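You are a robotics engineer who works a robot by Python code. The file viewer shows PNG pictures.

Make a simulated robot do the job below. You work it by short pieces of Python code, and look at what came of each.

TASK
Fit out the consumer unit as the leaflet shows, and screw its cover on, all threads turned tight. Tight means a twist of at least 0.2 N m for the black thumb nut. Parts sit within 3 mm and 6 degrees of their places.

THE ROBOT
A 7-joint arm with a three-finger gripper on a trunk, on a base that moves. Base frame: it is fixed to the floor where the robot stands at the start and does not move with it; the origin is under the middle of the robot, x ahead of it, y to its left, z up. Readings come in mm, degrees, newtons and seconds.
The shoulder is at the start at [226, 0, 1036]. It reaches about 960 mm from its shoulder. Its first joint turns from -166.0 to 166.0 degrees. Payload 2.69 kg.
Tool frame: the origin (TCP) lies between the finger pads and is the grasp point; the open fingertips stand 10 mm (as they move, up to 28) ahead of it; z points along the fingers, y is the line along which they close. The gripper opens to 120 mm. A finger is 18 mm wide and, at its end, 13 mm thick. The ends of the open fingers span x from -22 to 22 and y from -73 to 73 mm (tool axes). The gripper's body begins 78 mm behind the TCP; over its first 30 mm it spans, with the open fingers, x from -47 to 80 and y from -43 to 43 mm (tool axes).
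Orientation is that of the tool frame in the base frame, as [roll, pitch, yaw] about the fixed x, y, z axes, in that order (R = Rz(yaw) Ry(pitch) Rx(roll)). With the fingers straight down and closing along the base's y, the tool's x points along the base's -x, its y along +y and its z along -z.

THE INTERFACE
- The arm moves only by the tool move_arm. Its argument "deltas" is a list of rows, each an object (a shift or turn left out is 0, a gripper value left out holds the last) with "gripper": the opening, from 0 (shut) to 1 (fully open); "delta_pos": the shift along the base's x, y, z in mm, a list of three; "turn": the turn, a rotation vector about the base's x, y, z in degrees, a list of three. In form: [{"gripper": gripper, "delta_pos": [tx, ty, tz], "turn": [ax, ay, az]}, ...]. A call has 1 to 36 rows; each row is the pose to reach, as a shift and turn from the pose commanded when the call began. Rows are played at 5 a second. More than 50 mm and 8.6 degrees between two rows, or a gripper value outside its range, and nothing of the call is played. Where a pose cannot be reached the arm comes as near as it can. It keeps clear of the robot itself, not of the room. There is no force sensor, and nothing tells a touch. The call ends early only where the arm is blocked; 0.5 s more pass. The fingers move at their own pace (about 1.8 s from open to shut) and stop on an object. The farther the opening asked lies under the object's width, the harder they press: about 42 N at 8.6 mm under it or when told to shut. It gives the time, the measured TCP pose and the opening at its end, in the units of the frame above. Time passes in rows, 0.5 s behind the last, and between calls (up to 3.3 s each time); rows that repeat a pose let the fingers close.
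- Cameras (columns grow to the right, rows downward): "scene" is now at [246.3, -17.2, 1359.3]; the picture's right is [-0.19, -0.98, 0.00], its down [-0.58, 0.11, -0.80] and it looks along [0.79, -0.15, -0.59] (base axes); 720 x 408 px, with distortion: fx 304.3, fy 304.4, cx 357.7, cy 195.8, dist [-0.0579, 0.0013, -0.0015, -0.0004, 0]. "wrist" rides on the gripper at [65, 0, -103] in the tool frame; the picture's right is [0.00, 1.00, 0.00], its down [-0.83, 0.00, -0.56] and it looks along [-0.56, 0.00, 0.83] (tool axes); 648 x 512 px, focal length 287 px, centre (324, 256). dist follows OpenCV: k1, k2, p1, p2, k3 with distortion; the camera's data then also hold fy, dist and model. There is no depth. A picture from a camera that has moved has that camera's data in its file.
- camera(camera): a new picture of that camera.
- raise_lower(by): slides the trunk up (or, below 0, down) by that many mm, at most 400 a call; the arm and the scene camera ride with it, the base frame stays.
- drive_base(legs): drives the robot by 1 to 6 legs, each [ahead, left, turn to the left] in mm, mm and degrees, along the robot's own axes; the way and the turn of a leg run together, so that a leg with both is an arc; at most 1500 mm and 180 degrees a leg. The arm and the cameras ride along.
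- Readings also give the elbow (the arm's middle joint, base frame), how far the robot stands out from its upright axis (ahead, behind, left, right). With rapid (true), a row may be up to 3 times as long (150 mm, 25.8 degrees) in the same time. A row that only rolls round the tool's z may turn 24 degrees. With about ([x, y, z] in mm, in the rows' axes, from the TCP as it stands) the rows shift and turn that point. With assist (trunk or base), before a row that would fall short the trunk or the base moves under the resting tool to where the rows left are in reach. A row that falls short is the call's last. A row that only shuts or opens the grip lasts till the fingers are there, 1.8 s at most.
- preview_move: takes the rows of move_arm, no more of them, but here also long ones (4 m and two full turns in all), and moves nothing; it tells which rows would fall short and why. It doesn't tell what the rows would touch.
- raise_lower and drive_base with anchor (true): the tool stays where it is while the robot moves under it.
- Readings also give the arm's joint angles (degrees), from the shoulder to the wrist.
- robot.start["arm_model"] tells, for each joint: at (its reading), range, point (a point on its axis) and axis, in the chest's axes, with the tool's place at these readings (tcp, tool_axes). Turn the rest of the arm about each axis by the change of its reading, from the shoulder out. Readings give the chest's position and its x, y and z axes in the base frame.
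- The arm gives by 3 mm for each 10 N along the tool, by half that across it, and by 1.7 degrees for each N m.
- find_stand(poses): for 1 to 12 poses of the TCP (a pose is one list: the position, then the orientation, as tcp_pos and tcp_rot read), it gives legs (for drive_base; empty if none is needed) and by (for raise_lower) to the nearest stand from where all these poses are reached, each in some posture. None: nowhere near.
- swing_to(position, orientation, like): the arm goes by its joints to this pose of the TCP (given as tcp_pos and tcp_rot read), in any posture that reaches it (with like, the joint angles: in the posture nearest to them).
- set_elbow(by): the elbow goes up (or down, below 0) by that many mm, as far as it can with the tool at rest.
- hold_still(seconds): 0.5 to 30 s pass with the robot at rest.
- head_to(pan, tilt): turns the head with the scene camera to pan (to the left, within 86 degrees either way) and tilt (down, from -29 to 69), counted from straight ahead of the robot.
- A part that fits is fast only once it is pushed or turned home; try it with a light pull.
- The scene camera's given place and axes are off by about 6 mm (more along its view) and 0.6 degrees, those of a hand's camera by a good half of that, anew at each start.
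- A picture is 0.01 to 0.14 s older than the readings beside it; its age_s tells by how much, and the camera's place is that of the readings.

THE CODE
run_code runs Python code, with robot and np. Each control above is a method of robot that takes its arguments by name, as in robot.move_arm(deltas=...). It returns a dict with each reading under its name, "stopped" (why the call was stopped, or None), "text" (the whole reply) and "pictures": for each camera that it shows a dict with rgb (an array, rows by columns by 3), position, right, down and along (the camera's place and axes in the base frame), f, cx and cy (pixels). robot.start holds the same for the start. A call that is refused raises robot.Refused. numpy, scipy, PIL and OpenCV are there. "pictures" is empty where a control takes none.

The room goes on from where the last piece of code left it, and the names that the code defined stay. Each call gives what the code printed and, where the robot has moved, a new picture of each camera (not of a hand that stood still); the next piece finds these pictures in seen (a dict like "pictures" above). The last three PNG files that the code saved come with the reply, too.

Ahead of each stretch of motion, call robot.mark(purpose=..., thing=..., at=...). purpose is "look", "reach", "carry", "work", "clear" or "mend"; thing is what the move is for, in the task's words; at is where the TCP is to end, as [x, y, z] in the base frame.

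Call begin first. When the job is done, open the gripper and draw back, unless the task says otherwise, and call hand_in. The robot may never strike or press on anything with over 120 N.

Request:
begin()

```text
The code runs in /workdir/runs/start0.
time: 0.0
tcp_pos: [380.2, -275.8, 1092.4]
tcp_rot: [179.9, 0.0, -180.0]
opening: 120.3
joint angles: [-9.9, 115.7, 53.8, 118.2, 48.9, 105.3, 57.4]
elbow: [543.1, 26.5, 1211.4]
trunk travel left (down, up): [-613.0, 0.0]
robot x, y, heading: [-0.1, -0.1, 0.1]
stands out: [620.0, 306.0, 306.0, 357.0]
chest position: [125.1, 0.0, 1035.4]
chest axes: [[1.0, 0.0, 0.0], [0.0, 1.0, 0.0], [0.0, 0.0, 1.0]]
head pan, tilt: [-10.7, 36.5]
at 0 s; pictures: scene, wrist
```

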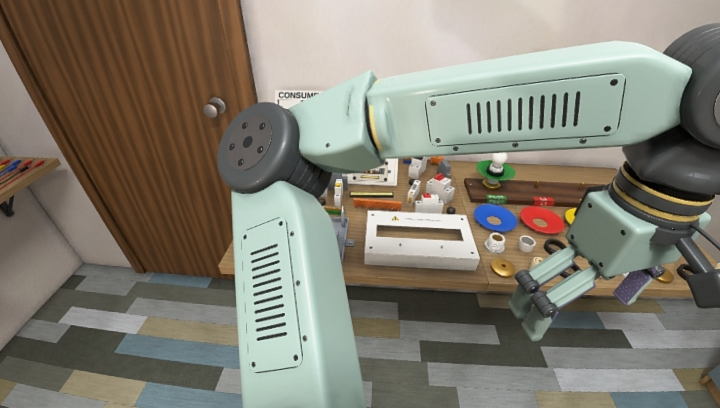

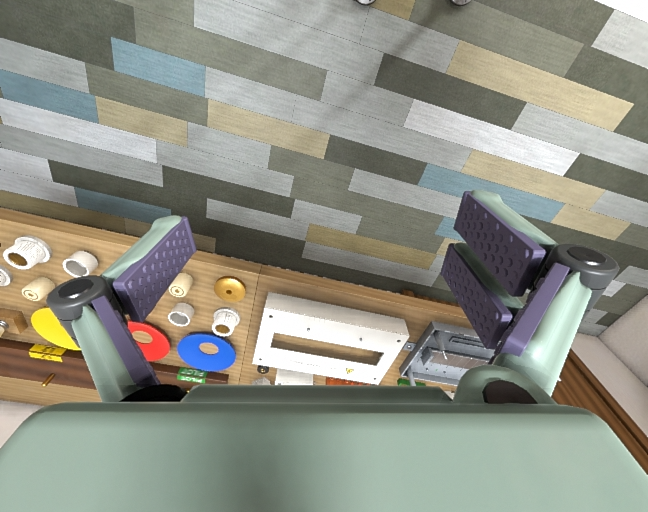

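```python
import numpy as np, cv2
from PIL import Image
s=robot.start
for k,v in s.items():
    if k!='pictures': print(k,v)
for k,p in s['pictures'].items():
    print(k,{a:b for a,b in p.items() if a!='rgb'})
def up(img,box,sc,name):
    x0,y0,x1,y1=box
    im=cv2.resize(np.ascontiguousarray(img[y0:y1,x0:x1]),None,fx=sc,fy=sc,interpolation=cv2.INTER_CUBIC)
    Image.fromarray(im).save(name)
up(s['pictures']['scene']['rgb'],(220,80,620,310),3.5,'a.png')
up(s['pictures']['wrist']['rgb'],(0,200,648,420),2.2,'b.png')
```

```text
stopped None
text time: 0.0
tcp_pos: [380.2, -275.8, 1092.4]
tcp_rot: [179.9, 0.0, -180.0]
opening: 120.3
joint angles: [-9.9, 115.7, 53.8, 118.2, 48.9, 105.3, 57.4]
elbow: [543.1, 26.5, 1211.4]
trunk travel left (down, up): [-613.0, 0.0]
robot x, y, heading: [-0.1, -0.1, 0.1]
stands out: [620.0, 306.0, 306.0, 357.0]
chest position: [125.1, 0.0, 1035.4]
chest axes: [[1.0, 0.0, 0.0], [0.0, 1.0, 0.0], [0.0, 0.0, 1.0]]
head pan, tilt: [-10.7, 36.5]
time 0.0
tcp_pos [380.2, -275.8, 1092.4]
tcp_rot [179.9, 0.0, -180.0]
opening 120.3
joint angles [-9.9, 115.7, 53.8, 118.2, 48.9, 105.3, 57.4]
elbow [543.1, 26.5, 1211.4]
trunk travel left (down, up) [-613.0, 0.0]
robot x, y, heading [-0.1, -0.1, 0.1]
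stands out [620.0, 306.0, 306.0, 357.0]
chest position [125.1, 0.0, 1035.4]
chest axes [[1.0, 0.0, 0.0], [0.0, 1.0, 0.0], [0.0, 0.0, 1.0]]
head pan, tilt [-10.7, 36.5]
arm_model {'at': [-9.92, 115.67, 53.8, 118.2, 48.95, 105.33, 57.43], 'range': [[-164.0, 164.0], [-66.0, 124.0], [-147.0, 147.0], [2.0, 147.0], [-164.0, 164.0], [-115.0, 115.0], [-172.0, 172.0]], 'point': [[100.0, 0.0, 100.0], [100.0, 0.0, 0.0], [195.9, 16.8, 46.8], [415.6, 26.3, 174.7], [381.5, -76.5, 227.5], [254.5, -275.5, 292.2], [254.5, -275.5, 222.2]], 'axis': [[0.0, 0.0, -1.0], [0.1723, -0.985, 0.0], [0.8878, 0.1553, 0.4332], [0.4461, -0.5215, -0.7273], [-0.5191, -0.8128, 0.2643], [0.8428, -0.5383, -0.0001], [0.0, 0.0001, -1.0]], 'slides': [False, False, False, False, False, False, False], 'tcp': [254.4, -275.5, 56.8], 'tool_axes': [[-1.0, 0.0, 0.0], [0.0, 1.0, 0.0001], [0.0, 0.0001, -1.0]]}
scene {'position': array([ 246.3,  -17.2, 1359.3]), 'right': array([-0.1864, -0.9825,  0.    ]), 'down': array([-0.5839,  0.1108, -0.8042]), 'along': array([ 0.7901, -0.1499, -0.5943]), 'f': 304.3, 'cx': 357.7, 'cy': 195.8, 'fy': 304.4, 'dist': array([-0.0579,  0.0013, -0.0015, -0.0004,  0.    ]), 'model': 'radial', 'age_s': 0.03}
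wrist {'position': array([ 316.6, -273.8, 1195.6]), 'right': array([-4.5e-03,  1.0e+00, -4.0e-04]), 'down': array([0.832 , 0.004 , 0.5547]), 'along': array([ 0.5547,  0.0021, -0.8321]), 'f': 286.9, 'cx': 324.0, 'cy': 256.0, 'age_s': 0.035}
at 0 s; pictures: a.png, b.png
```

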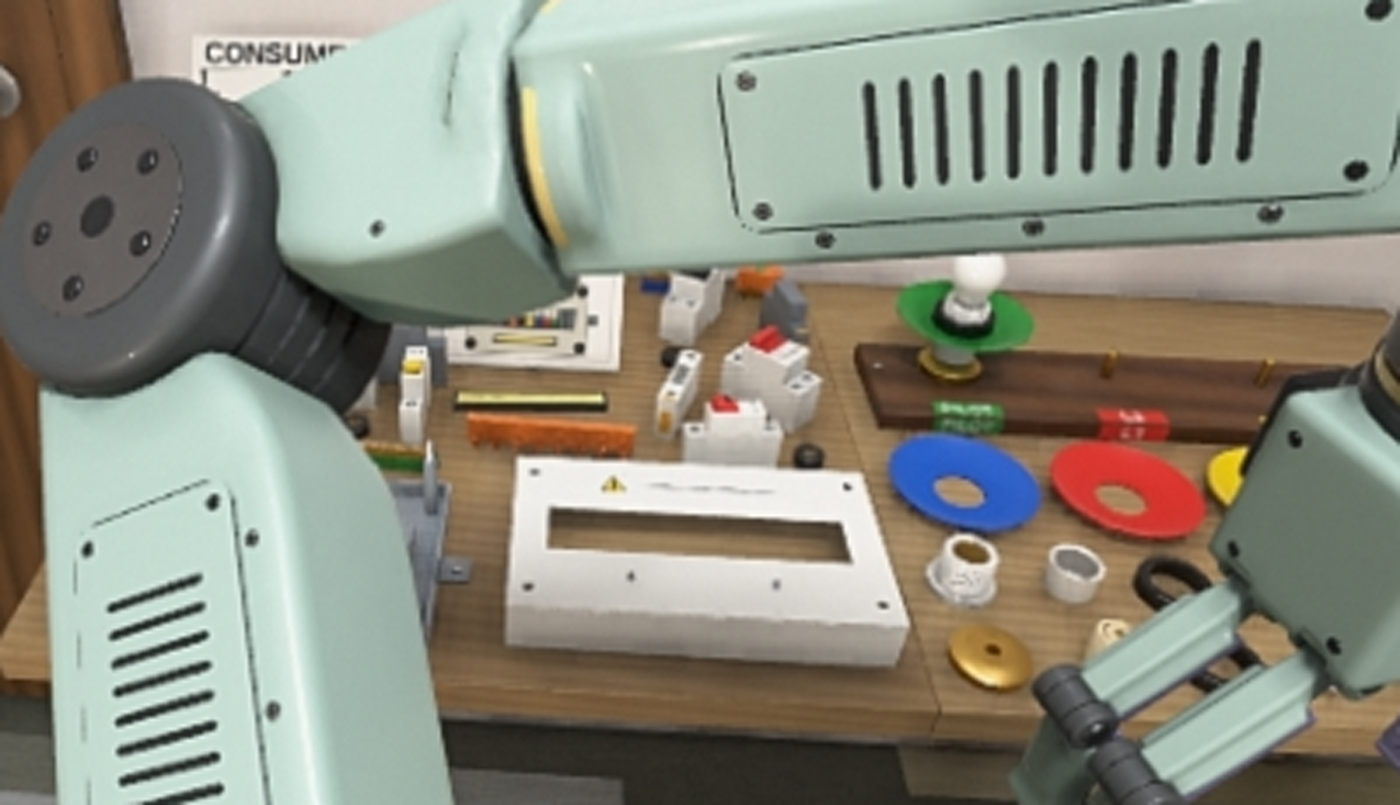

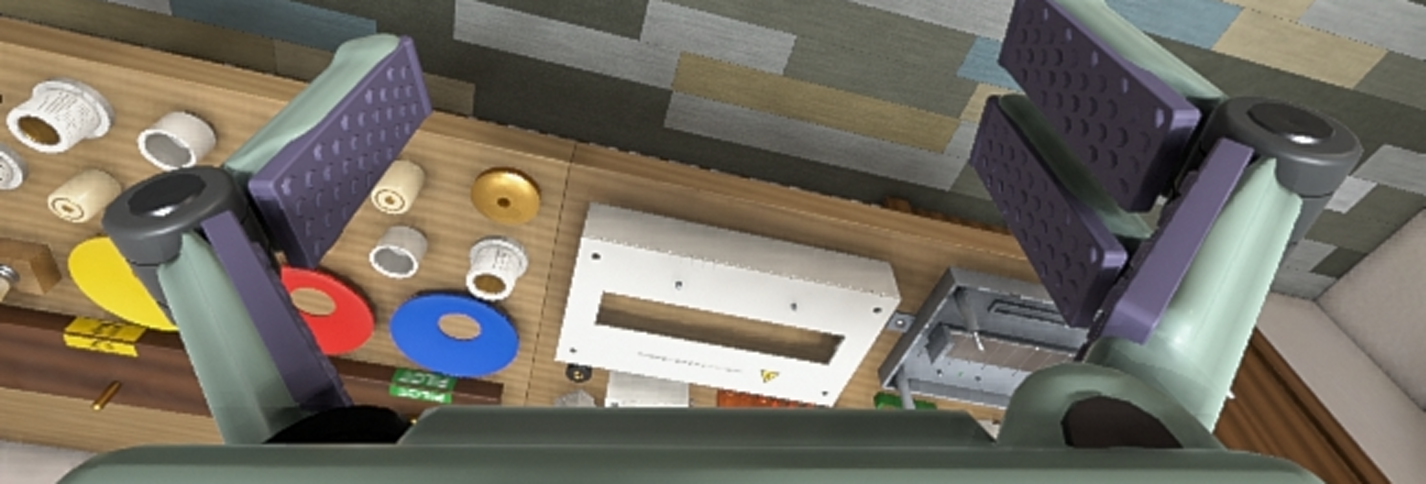

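```python
from scipy.spatial.transform import Rotation as Rot
def ray(p,uv):
    uv=np.array(uv,float)
    if 'dist' in p:
        K=np.array([[p['f'],0,p['cx']],[0,p.get('fy',p['f']),p['cy']],[0,0,1]])
        n=cv2.undistortPoints(uv.reshape(1,1,2),K,np.array(p['dist'])).ravel()
    else: n=(uv-[p['cx'],p['cy']])/p['f']
    d=n[0]*np.array(p['right'])+n[1]*np.array(p['down'])+np.array(p['along'])
    return np.array(p['position'],float),d/np.linalg.norm(d)
def proj(p,X):
    X=np.atleast_2d(np.array(X,float))-p['position']
    c=np.c_[X@p['right'],X@p['down'],X@p['along']]
    x=c[:,0]/c[:,2];y=c[:,1]/c[:,2]
    if 'dist' in p:
        k1,k2,p1,p2,k3=p['dist'];r=x*x+y*y;f=1+k1*r+k2*r*r+k3*r**3
        x,y=x*f+2*p1*x*y+p2*(r+2*x*x),y*f+p1*(r+2*y*y)+2*p2*x*y
    return np.c_[x*p['f']+p['cx'],y*p.get('fy',p['f'])+p['cy']]
def onz(p,uv,z):
    o,d=ray(p,uv);return o+d*(z-o[2])/d[2]
def tri(*obs):
    A=np.zeros((3,3));b=np.zeros(3)
    rs=[ray(p,uv) for p,uv in obs]
    for o,d in rs:
        M=np.eye(3)-np.outer(d,d);A+=M;b+=M@o
    X=np.linalg.solve(A,b)
    return X,[float(np.linalg.norm(np.cross(X-o,d))) for o,d in rs]
np.set_printoptions(precision=1,suppress=True,linewidth=160)
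S0=s['pictures']['scene'];W0=s['pictures']['wrist']
fs=lambda u,v:((u+.5)/3.5-.5+220,(v+.5)/3.5-.5+80)
fw=lambda u,v:((u+.5)/2.2-.5,(v+.5)/2.2-.5+200)
for a,b in [((882,605),(595,256)),((527,586),(877,309)),((847,487),(572,351)),((534,471),(824,393)),((992,650),(503,202)),((457,570),(900,322)),((938,712),(574,165))]:
    print(tri((S0,fs(*a)),(W0,fw(*b))))
```

```text
(array([ 666. , -361.8,  849.4]), [2.63418769020213, 2.634187690201948])
(array([ 726.5, -138. ,  849.2]), [1.8811466000478334, 1.881146600047653])
(array([ 778.7, -392.2,  850.6]), [2.893646365696477, 2.8936463656965055])
(array([ 841.5, -169.3,  849. ]), [2.2889710806420154, 2.288971080642325])
(array([ 638.7, -435.5,  818.9]), [2.599247336699289, 2.5992473366993405])
(array([ 784.8, -100.7,  814.3]), [2.5139364519467438, 2.5139364519469414])
(array([ 603.9, -376.8,  815.1]), [3.5779418537468186, 3.577941853746991])
at 0 s; pictures: none, as the robot has not moved
```

```python
A=np.array([0.965,-0.261,0]);L=np.array([0.261,0.965,0])
goal=200*A+90*L
print(goal)
# arc leg: chord is turned by half of the turn
th=np.radians(-15.1);c=goal[:2]
k=(th/2)/np.sin(th/2)
leg=Rot.from_euler('z',-th/2).apply([c[0],c[1],0])*k
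print(leg)
robot.mark(purpose='look',thing='consumer unit and leaflet',at=[510,-330,1092])
r=robot.set_elbow(by=-250);print(r['text'])
r=robot.drive_base(legs=[[float(leg[0]),float(leg[1]),-15.1]]);print(r['text'])
```

```text
[216.5  34.6   0. ]
[210.7  63.    0. ]
time: 1.0
tcp_pos: [380.1, -275.8, 1092.6]
tcp_rot: [-180.0, 0.0, -180.0]
opening: 120.3
joint angles: [-1.9, 106.2, 49.3, 118.1, 53.4, 114.8, 49.4]
elbow: [567.0, -17.2, 1160.0]
out of reach, approached as far as the arm can: row 1
trunk travel left (down, up): [-613.0, 0.0]
robot x, y, heading: [-0.1, -0.1, 0.1]
stands out: [640.0, 306.0, 306.0, 357.0]
chest position: [125.4, 0.2, 1033.6]
chest axes: [[1.0, 0.0, 0.0001], [0.0, 1.0, -0.0001], [-0.0001, 0.0001, 1.0]]
head pan, tilt: [-10.7, 36.5]
time: 2.9
tcp_pos: [516.7, -330.5, 1092.5]
tcp_rot: [180.0, -0.1, 165.0]
opening: 120.3
joint angles: [-1.9, 106.3, 49.4, 118.1, 53.4, 114.8, 49.4]
elbow: [763.6, -127.3, 1158.2]
trunk travel left (down, up): [-612.0, 1.0]
robot x, y, heading: [219.1, 32.5, -14.7]
stands out: [640.0, 306.0, 306.0, 357.0]
chest position: [341.8, 0.5, 1035.9]
chest axes: [[0.9659, -0.259, -0.0003], [0.259, 0.9659, -0.0001], [0.0003, 0.0, 1.0]]
head pan, tilt: [-10.7, 36.5]
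at 3 s; pictures: scene, wrist
```

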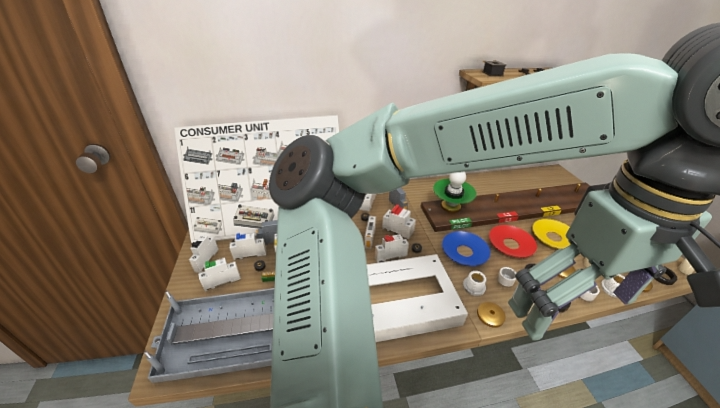

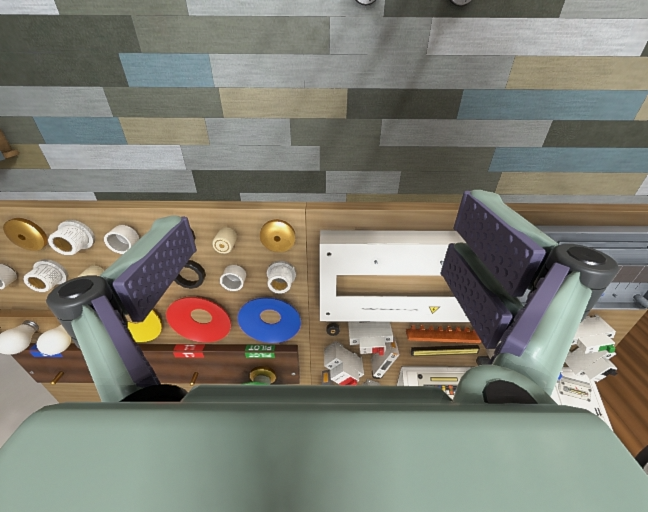

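```python
S1=seen['scene'];W1=seen['wrist']
HD=-15.0
RT=Rot.from_euler('z',HD,degrees=True).as_matrix()
toT=lambda X: np.array(X,float)@RT
toB=lambda X: np.array(X,float)@RT.T
print(toT(tri((S0,(274.8,90.3)),(S1,(174.5,127.3)))[0]),tri((S0,(274.8,90.3)),(S1,(174.5,127.3)))[1])
for nm,uv in dict(tableFL=(129,402),lfBL=(192,247),baseFL=(151,381),baseBL=(172,301),b1=(204,255),b2=(219,280),b3=(247,252),nut=(260,267)).items():
    print(nm,toT(onz(S1,uv,808)))
print(toT(r['tcp_pos']),toT(r['chest position']))
up(S1['rgb'],(120,100,480,408),4,'a.png')
up(W1['rgb'],(300,190,648,440),4,'b.png')
```

```text
[1267.5  410.  1035.3] [0.6953416963564135, 0.6953416963565268]
tableFL [689.6 408.9 808. ]
lfBL [1045.   383.3  808. ]
baseFL [720.3 381.9 808. ]
baseBL [885.6 388.9 808. ]
b1 [1011.5  347.2  808. ]
b2 [926.6 297.8 808. ]
b3 [1003.4  243.3  808. ]
nut [949.2 208.6 808. ]
[ 584.6 -185.5 1092.5] [ 330.    88.9 1035.9]
at 3 s; pictures: a.png, b.png
```

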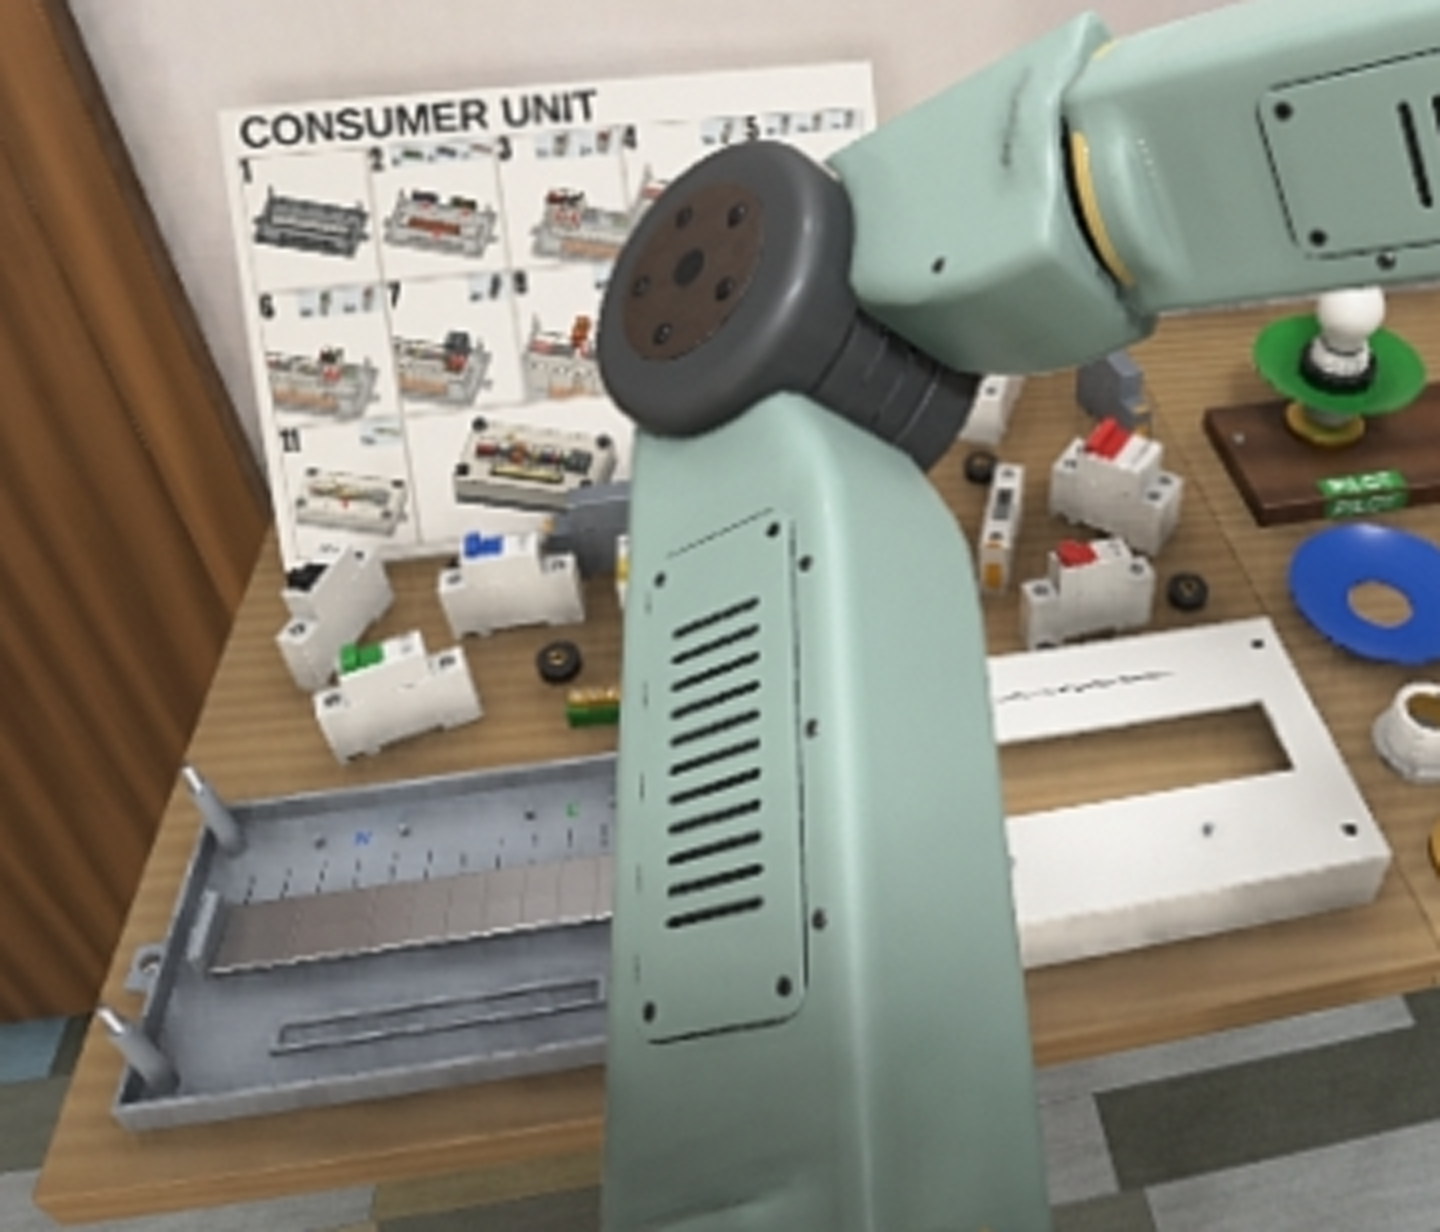

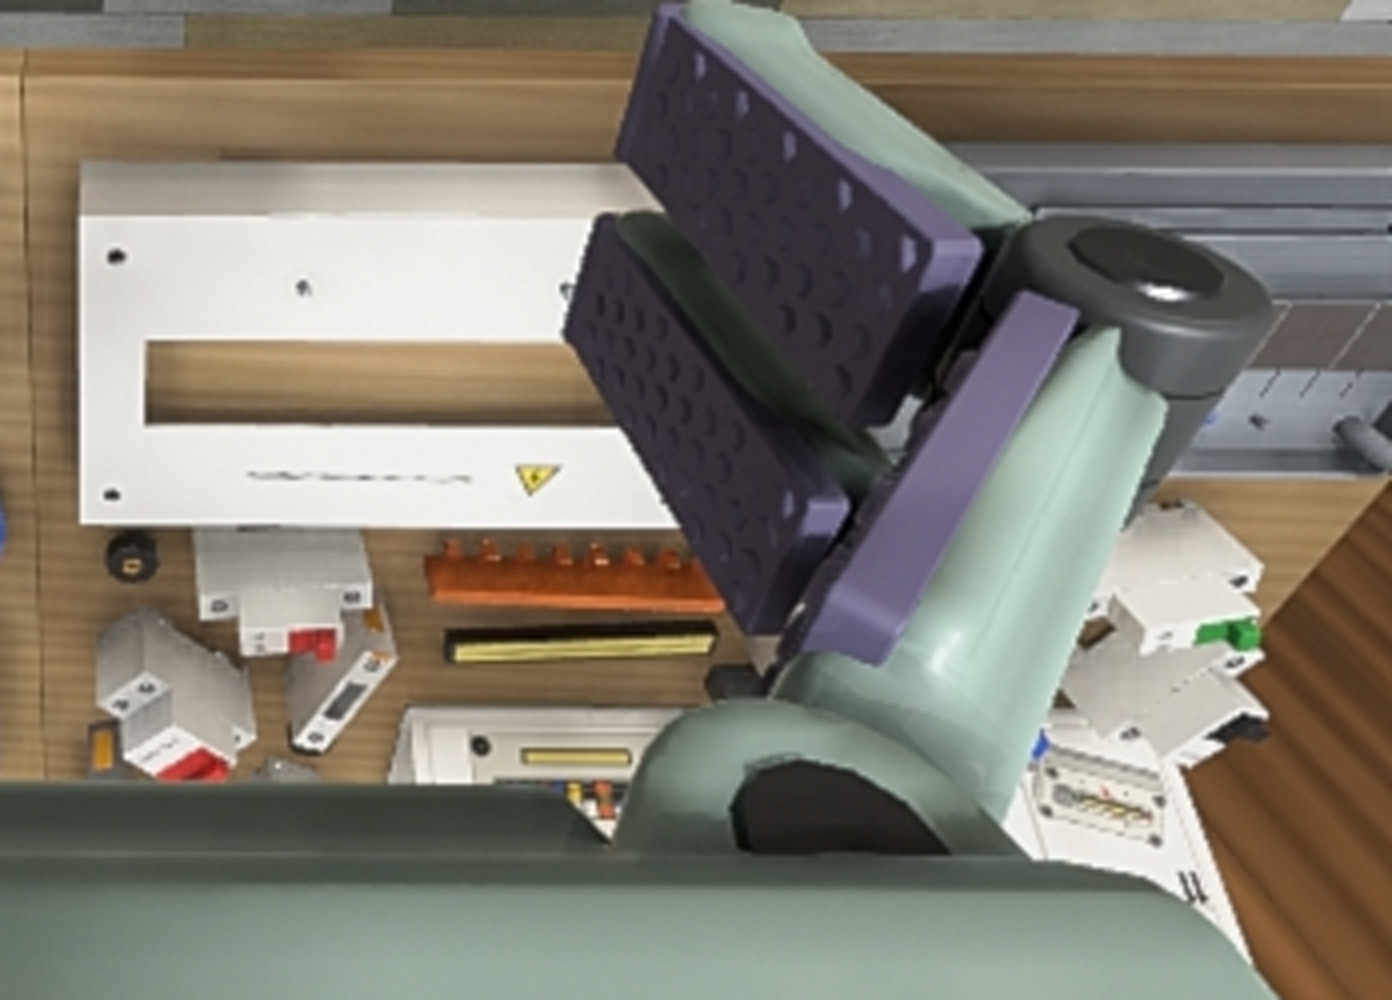

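```python
from scipy.spatial.transform import Slerp
import pickle,os
R0=np.array([[-1,0,0],[0,1,0],[0,0,-1.]])
def ori(yaw=0,pitch=0,roll=0):
    # table frame; pitch>0 leans fingers toward -tool x ; yaw about vertical
    return Rot.from_euler('z',yaw,degrees=True).as_matrix()@Rot.from_euler('y',-pitch,degrees=True).as_matrix()@Rot.from_euler('x',roll,degrees=True).as_matrix()@R0
def meas(r):
    return toT(r['tcp_pos']),RT.T@Rot.from_euler('xyz',r['tcp_rot'],degrees=True).as_matrix()
class St: pass
st=St();st.p,st.R=meas(r);st.g=1.0;st.r=r
def rows_for(wps,step=45,astep=8,p0=None,R0_=None):
    p0=st.p if p0 is None else p0;Ra=st.R if R0_ is None else R0_
    rows=[];poses=[];pc,Rc,gc=p0.copy(),Ra.copy(),st.g
    for w in wps:
        p=np.array(w.get('p',pc),float);R=w.get('R',Rc);g=w.get('g',gc*120)/120
        rv=Rot.from_matrix(R@Rc.T).as_rotvec()
        if 'via' in w: rv=np.radians(np.array(w['via'],float))
        n=max(1,int(np.ceil(np.linalg.norm(p-pc)/w.get('step',step)-1e-6)),int(np.ceil(np.degrees(np.linalg.norm(rv))/w.get('astep',astep)-1e-6)),w.get('n',1))
        for i in range(1,n+1):
            t=i/n;pp=pc+(p-pc)*t;RR=Rot.from_rotvec(rv*t).as_matrix()@Rc
            rows.append(dict(gripper=float(np.clip(g,0,1)),delta_pos=toB(pp-p0).tolist(),turn=toB(Rot.from_matrix(RR@Ra.T).as_rotvec(degrees=True)).tolist()))
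            poses.append((pp,RR,g))
        pc,Rc,gc=p,R,g
    return rows,poses
def ypr(R):
    e=Rot.from_matrix(R@R0.T).as_euler('ZYX',degrees=True);return np.array([e[0],-e[1],e[2]])
def show(r):
    p,R=meas(r)
    print('t',r['time'],'T',p,'ypr',ypr(R),'err',p-st.p,'open',r['opening'],'J',r['joint angles'],'elb',toT(r['elbow']),'stop',r['stopped'])
    for ln in r['text'].split('\n'):
        if any(w in ln for w in ('reach','block','short','back')): print('  !!',ln)
def go(*wps,**kw):
    mk={k:kw.pop(k) for k in ('assist','rapid') if k in kw}
    rows,poses=rows_for(wps,**kw)
    assert len(rows)<=36,len(rows)
    r=robot.move_arm(deltas=rows,**mk)
    st.p,st.R,st.g=poses[-1];st.r=r
    show(r)
    return r
def prev(*wps,**kw):
    rows,poses=rows_for(wps,**kw)
    print(len(rows),robot.preview_move(deltas=rows[:36])['text'])
def mark(purpose,thing,p): robot.mark(purpose=purpose,thing=thing,at=[float(x) for x in toB(p)])
def picT(p):
    q=dict(p)
    for k in ('position','right','down','along'): q[k]=toT(p[k])
    return q
P={}
def snap(name,cam='wrist'):
    rr=robot.camera(camera=cam);q=picT(rr['pictures'][cam]);q['tcp'],q['R']=meas(st.r);P[name]=q;return q
P['S0'],P['W0'],P['S1'],P['W1']=map(picT,(S0,W0,S1,W1))
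prev(dict(p=[880,-70,1040],R=ori()),dict(p=[900,200,1040]),dict(p=[1060,190,1050],R=ori(0,20)))
```

```text
19 every row is in reach
at 3 s; pictures: scene, wrist
```

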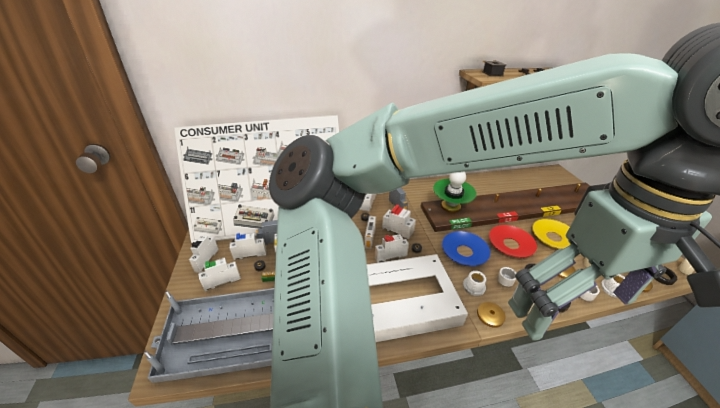

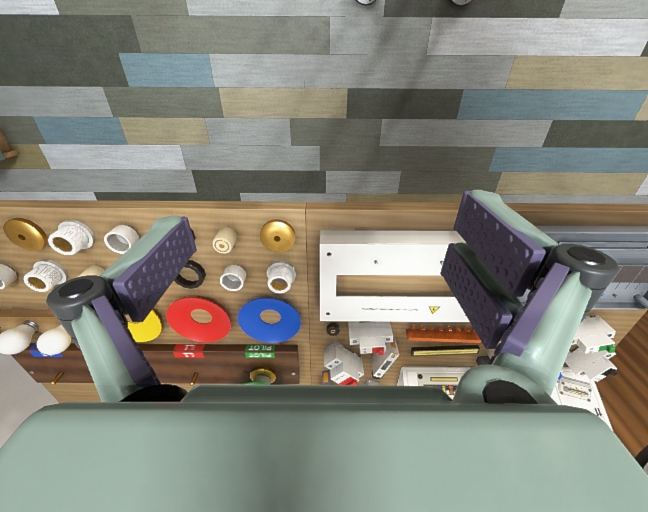

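```python
def view(q,name,box=None,sc=2,flip=True):
    img=q['rgb']
    if box is not None: x0,y0,x1,y1=box;img=img[y0:y1,x0:x1]
    im=cv2.resize(np.ascontiguousarray(img),None,fx=sc,fy=sc,interpolation=cv2.INTER_CUBIC)
    if flip: im=im[::-1,::-1]
    Image.fromarray(np.ascontiguousarray(im)).save(name)
mark('look','leaflet',[1060,190,1050])
go(dict(p=[930,-60,1000],R=ori()))
view(snap('W2'),'a.png',(0,0,648,420),2.4);snap('S2','scene')
go(dict(p=[960,200,1000]))
view(snap('W3'),'b.png',(0,0,648,420),2.4);snap('S3','scene')
go(dict(p=[1080,190,1040],R=ori(0,22)))
view(snap('W4'),'c.png',(0,0,648,420),2.4);snap('S4','scene');
```

```text
t 5.3 T [ 928.   -59.7 1000.3] ypr [-0.  -0.2  0. ] err [-2.   0.3  0.3] open 120.3 J [-30.9, 105.8, 75.8, 90.2, 73.6, 103.6, 116.7] elb [ 744.1  235.5 1141.8] stop None
t 7.1 T [957.7 202.1 999.7] ypr [-0.  -0.1 -0.1] err [-2.3  2.1 -0.3] open 120.3 J [-56.6, 104.2, 75.4, 85.7, 76.3, 105.2, 147.2] elb [ 649.8  360.6 1130.8] stop None
t 8.2 T [1078.3  191.1 1039.9] ypr [-0.1 21.8 -0.3] err [-1.7  1.1 -0.1] open 120.3 J [-49.6, 105.2, 74.5, 75.4, 88.9, 89.1, 152.0] elb [ 681.   330.  1137.9] stop None
at 8 s; pictures: scene, wrist, a.png, b.png, c.png
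```

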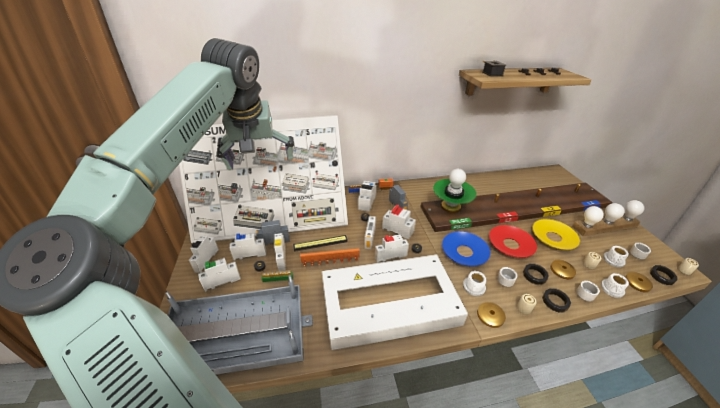

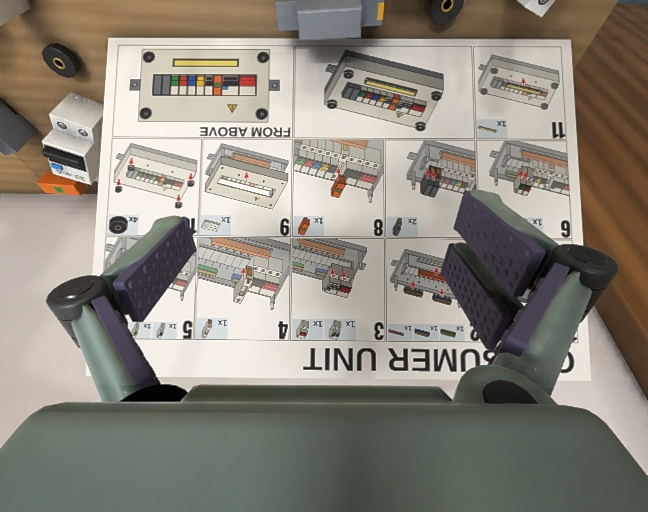

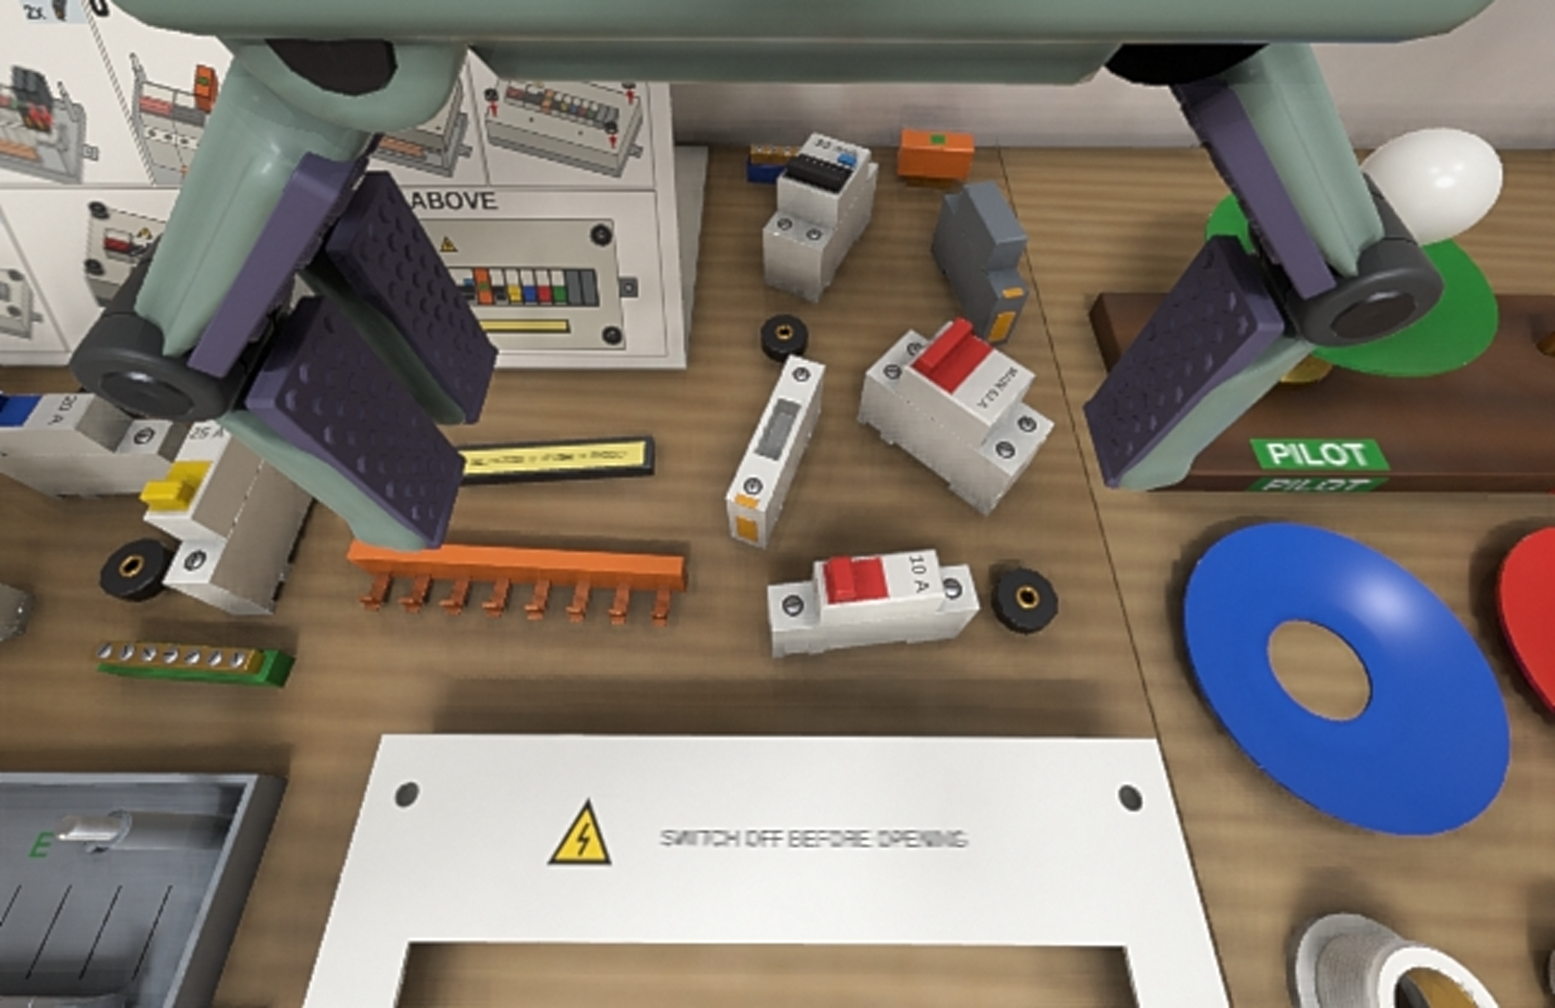

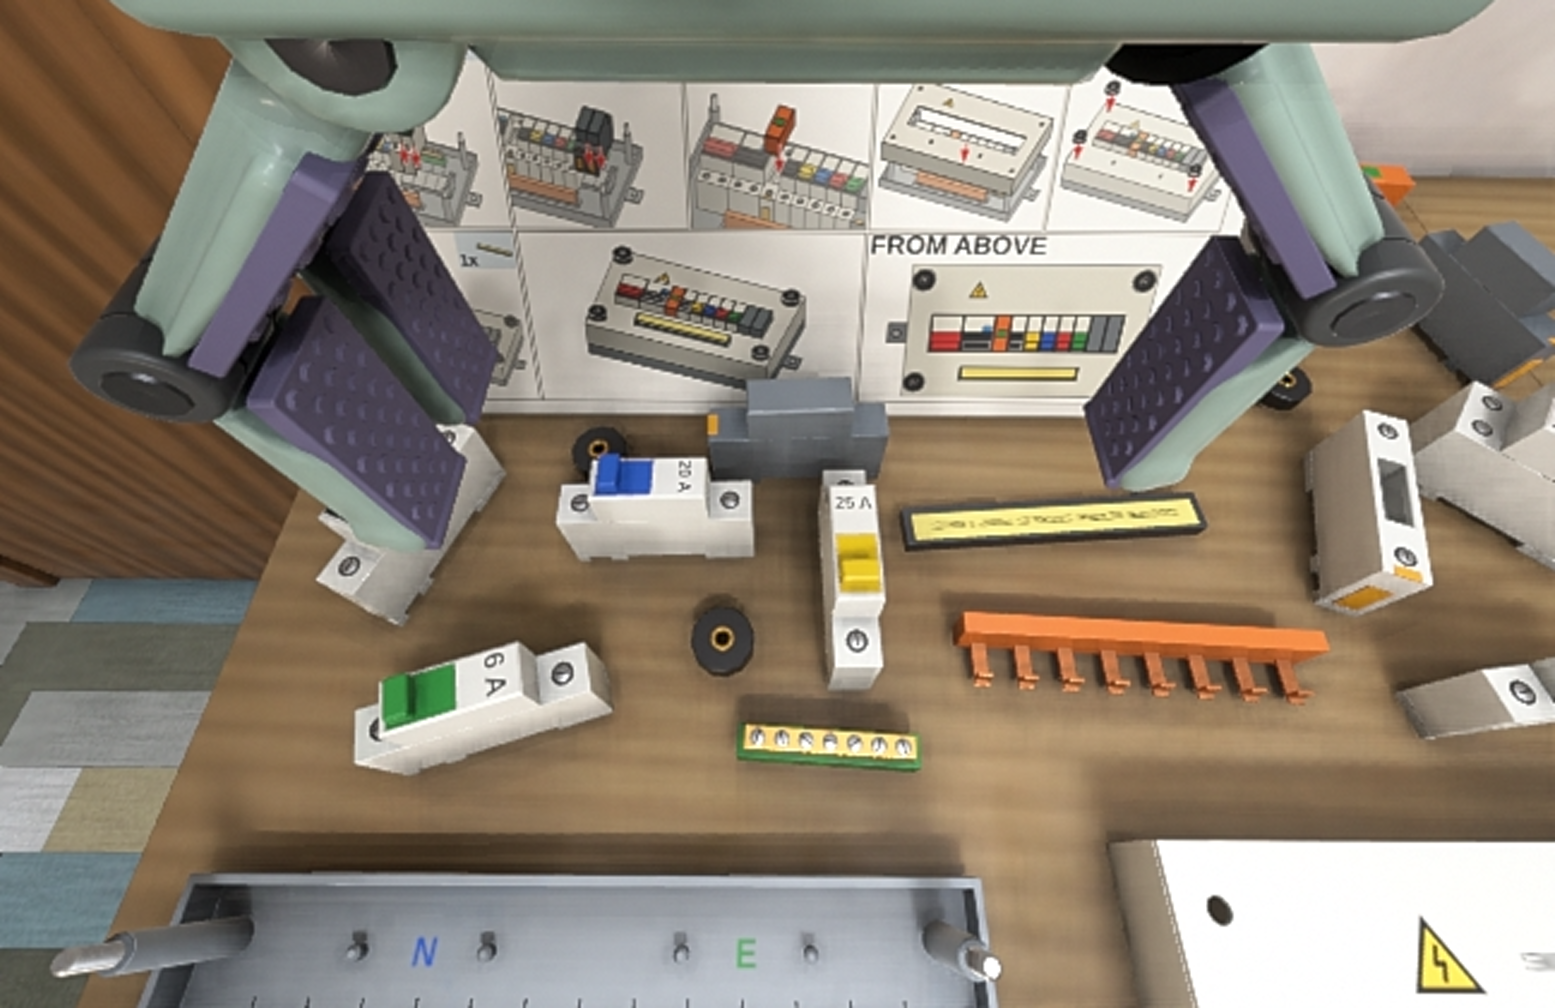

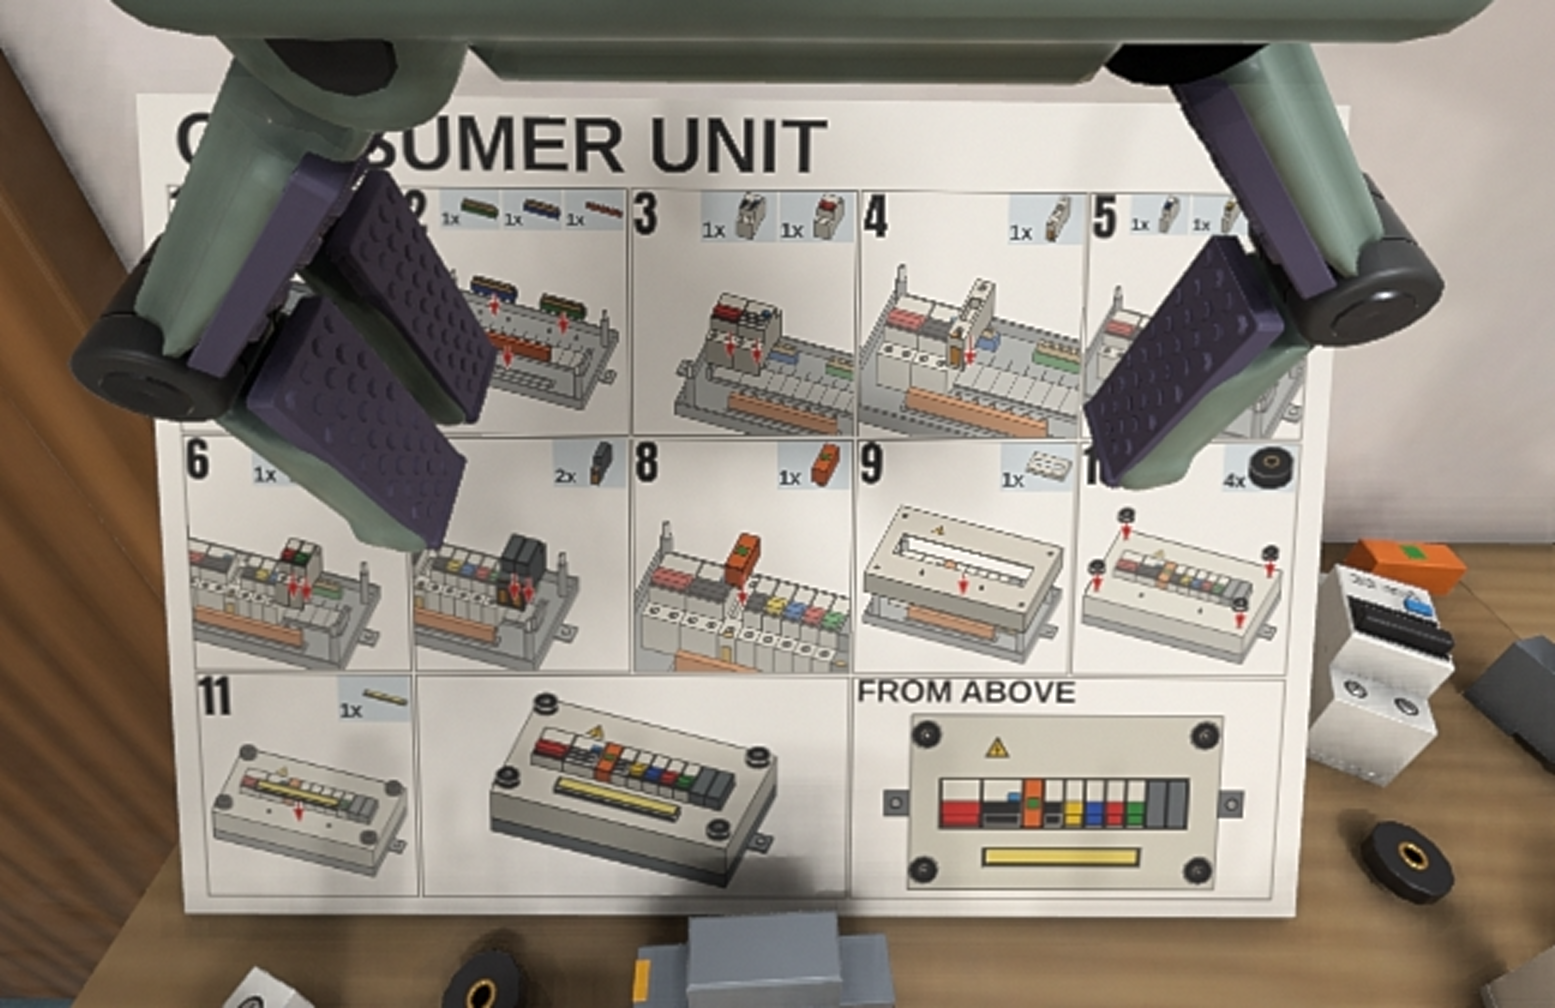

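```python
def F(u,v,box=(0,0,648,420),sc=2.4):
    x0,y0,x1,y1=box
    return (x1-1-((u+.5)/sc-.5),y1-1-((v+.5)/sc-.5))
for a,b in [((925,280),(927,735)),((1143,282),(1205,735)),((912,382),(924,870)),((621,255),(545,704)),((1112,88),(1126,516)),((598,448),(484,992)),((1286,386),(1413,855))]:
    print(tri((P['W3'],F(*a)),(P['W4'],F(*b))))
print('wall',onz(P['W2'],F(1000,146),808))
view(P['W4'],'a.png',(290,235,480,345),7)
view(P['W4'],'b.png',(100,130,400,345),5)
view(P['W4'],'c.png',(100,40,480,140),4)
```

```text
(array([1127.4,  130.3,  850.1]), [0.6062405522291653, 0.6062405522291243])
(array([1130.1,   19.5,  846.1]), [0.24985451679112652, 0.24985451679115206])
(array([1099.3,  131.1,  802.3]), [0.1584607838980178, 0.15846078389796012])
(array([1132. ,  278.5,  862.5]), [0.5973560049114262, 0.5973560049112961])
(array([1173.9,   54.8,  923.2]), [0.14201006421324855, 0.14201006421337614])
(array([1062.9,  293.7,  795.5]), [0.34231701924528957, 0.3423170192452389])
(array([1116.1,  -90.2,  774.9]), [0.5406484559818502, 0.5406484559819379])
wall [1262.3 -208.4  808. ]
at 8 s; pictures: a.png, b.png, c.png
```

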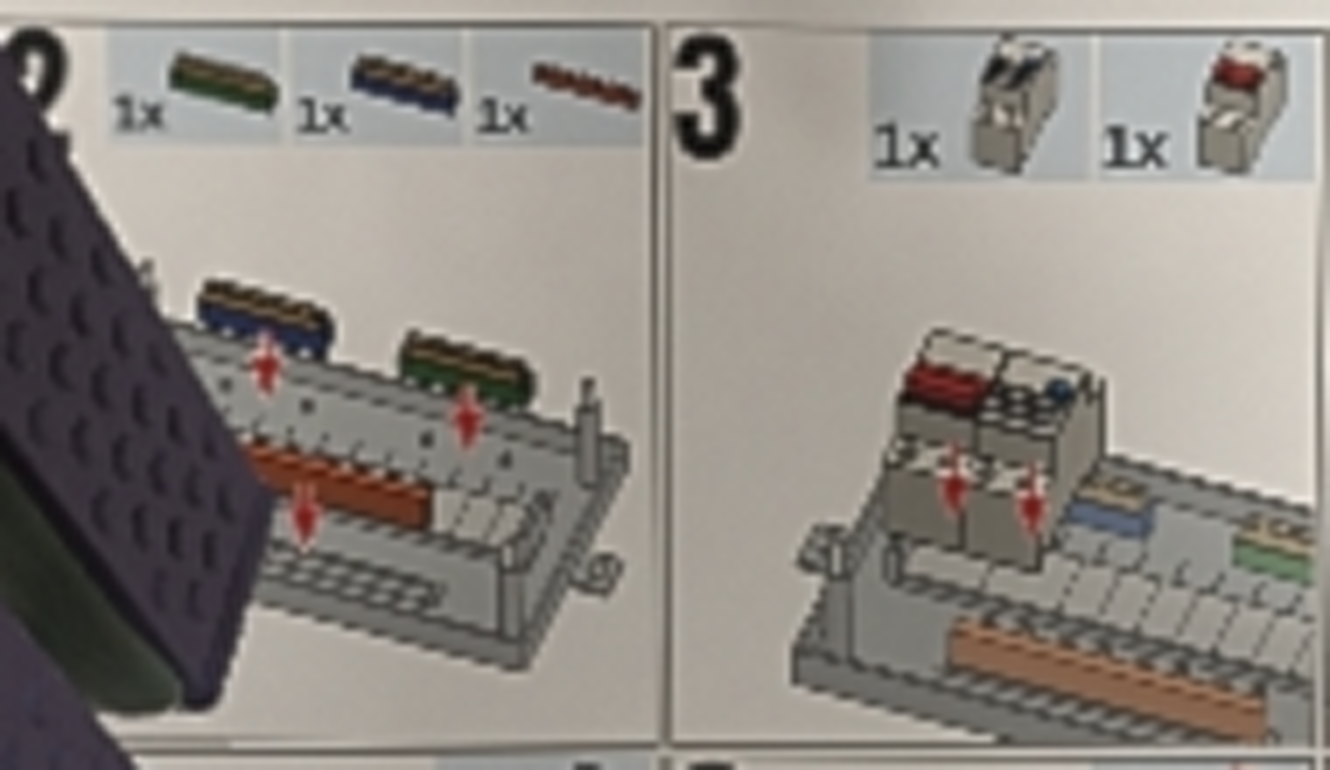

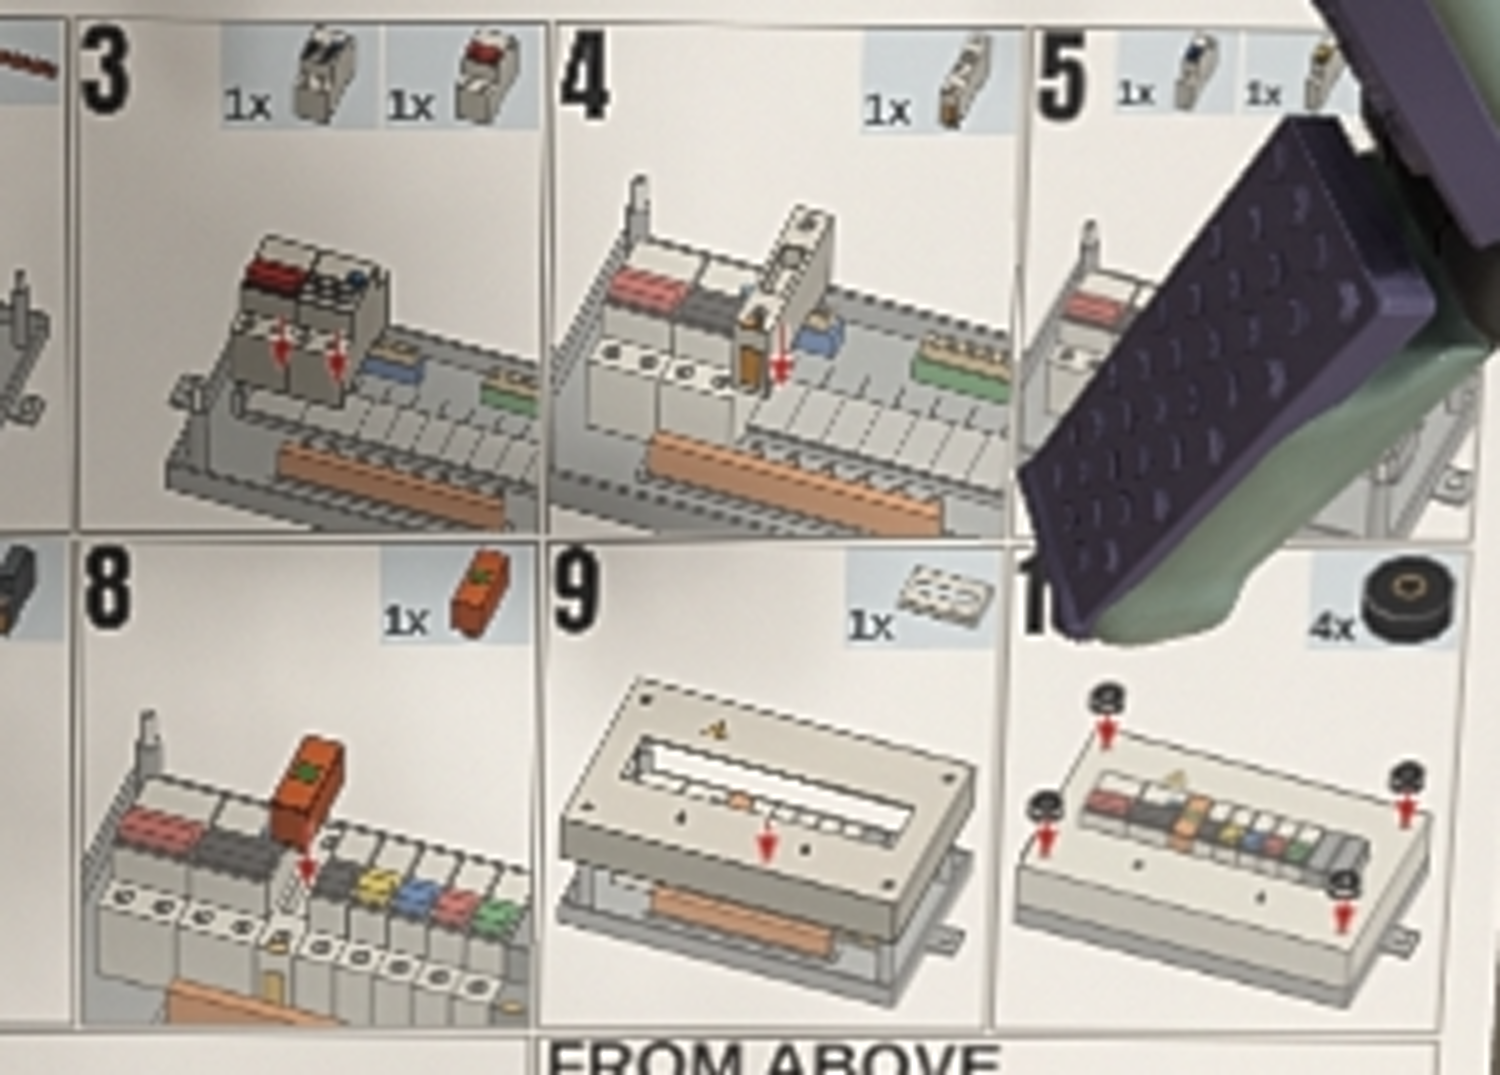

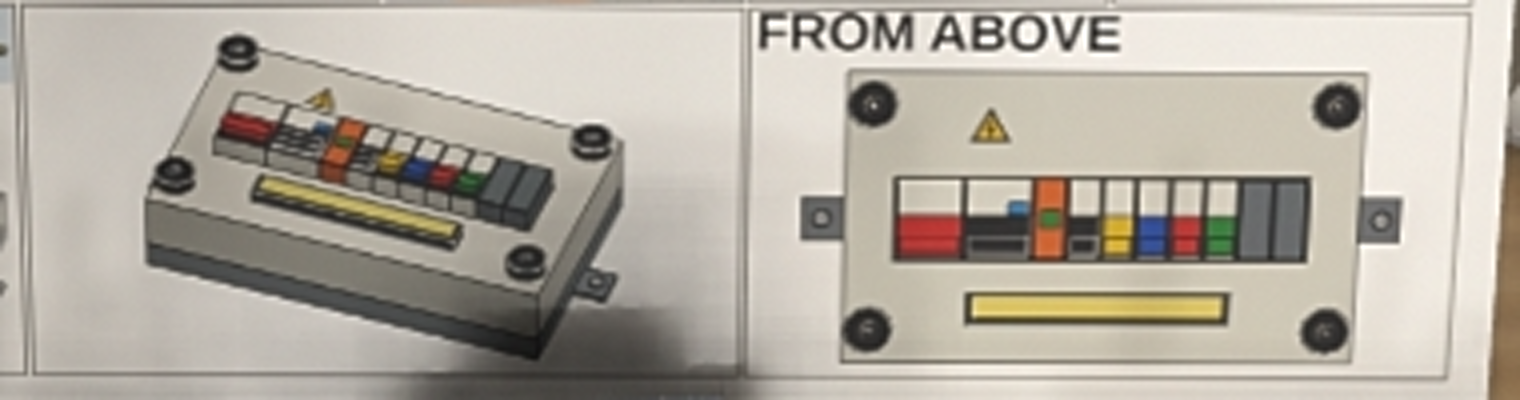

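```python
P['W0']['tcp'],P['W0']['R']=meas(s)
P['W1']['tcp'],P['W1']['R']=meas(r)
for k in ('W0','W1','W2','W3','W4'):
    q=P[k];R=q['R']
    print(k,R.T@(q['position']-q['tcp']),[np.round(R.T@q[a],4).tolist() for a in ('right','down','along')],q['f'])
view(P['S4'],'a.png',(150,100,450,400),4.5,False)
view(P['S2'],'b.png',(120,100,480,408),4,False)
view(P['S3'],'c.png',(120,100,480,408),4,False)
```

```text
W0 [  63.6    2.2 -103.2] [[0.0045, 1.0, 0.0021], [-0.832, 0.005, -0.5547], [-0.5547, 0.0006, 0.8321]] 286.9
W1 [  65.7    0.3 -103.7] [[0.0024, 1.0001, -0.0002], [-0.8306, 0.002, -0.5568], [-0.5568, 0.0015, 0.8306]] 286.9
W2 [  63.5    1.2 -103.2] [[0.0034, 1.0, -0.0014], [-0.8302, 0.0021, -0.5575], [-0.5575, 0.003, 0.8302]] 286.9
W3 [  65.5   -0.1 -101.9] [[0.0035, 1.0, -0.0027], [-0.8301, 0.0013, -0.5577], [-0.5576, 0.0042, 0.8301]] 286.9
W4 [  63.4   -0.3 -103.6] [[0.0047, 1.0, -0.0004], [-0.8309, 0.0036, -0.5565], [-0.5565, 0.0029, 0.8309]] 286.9
at 8 s; pictures: a.png, b.png, c.png
```

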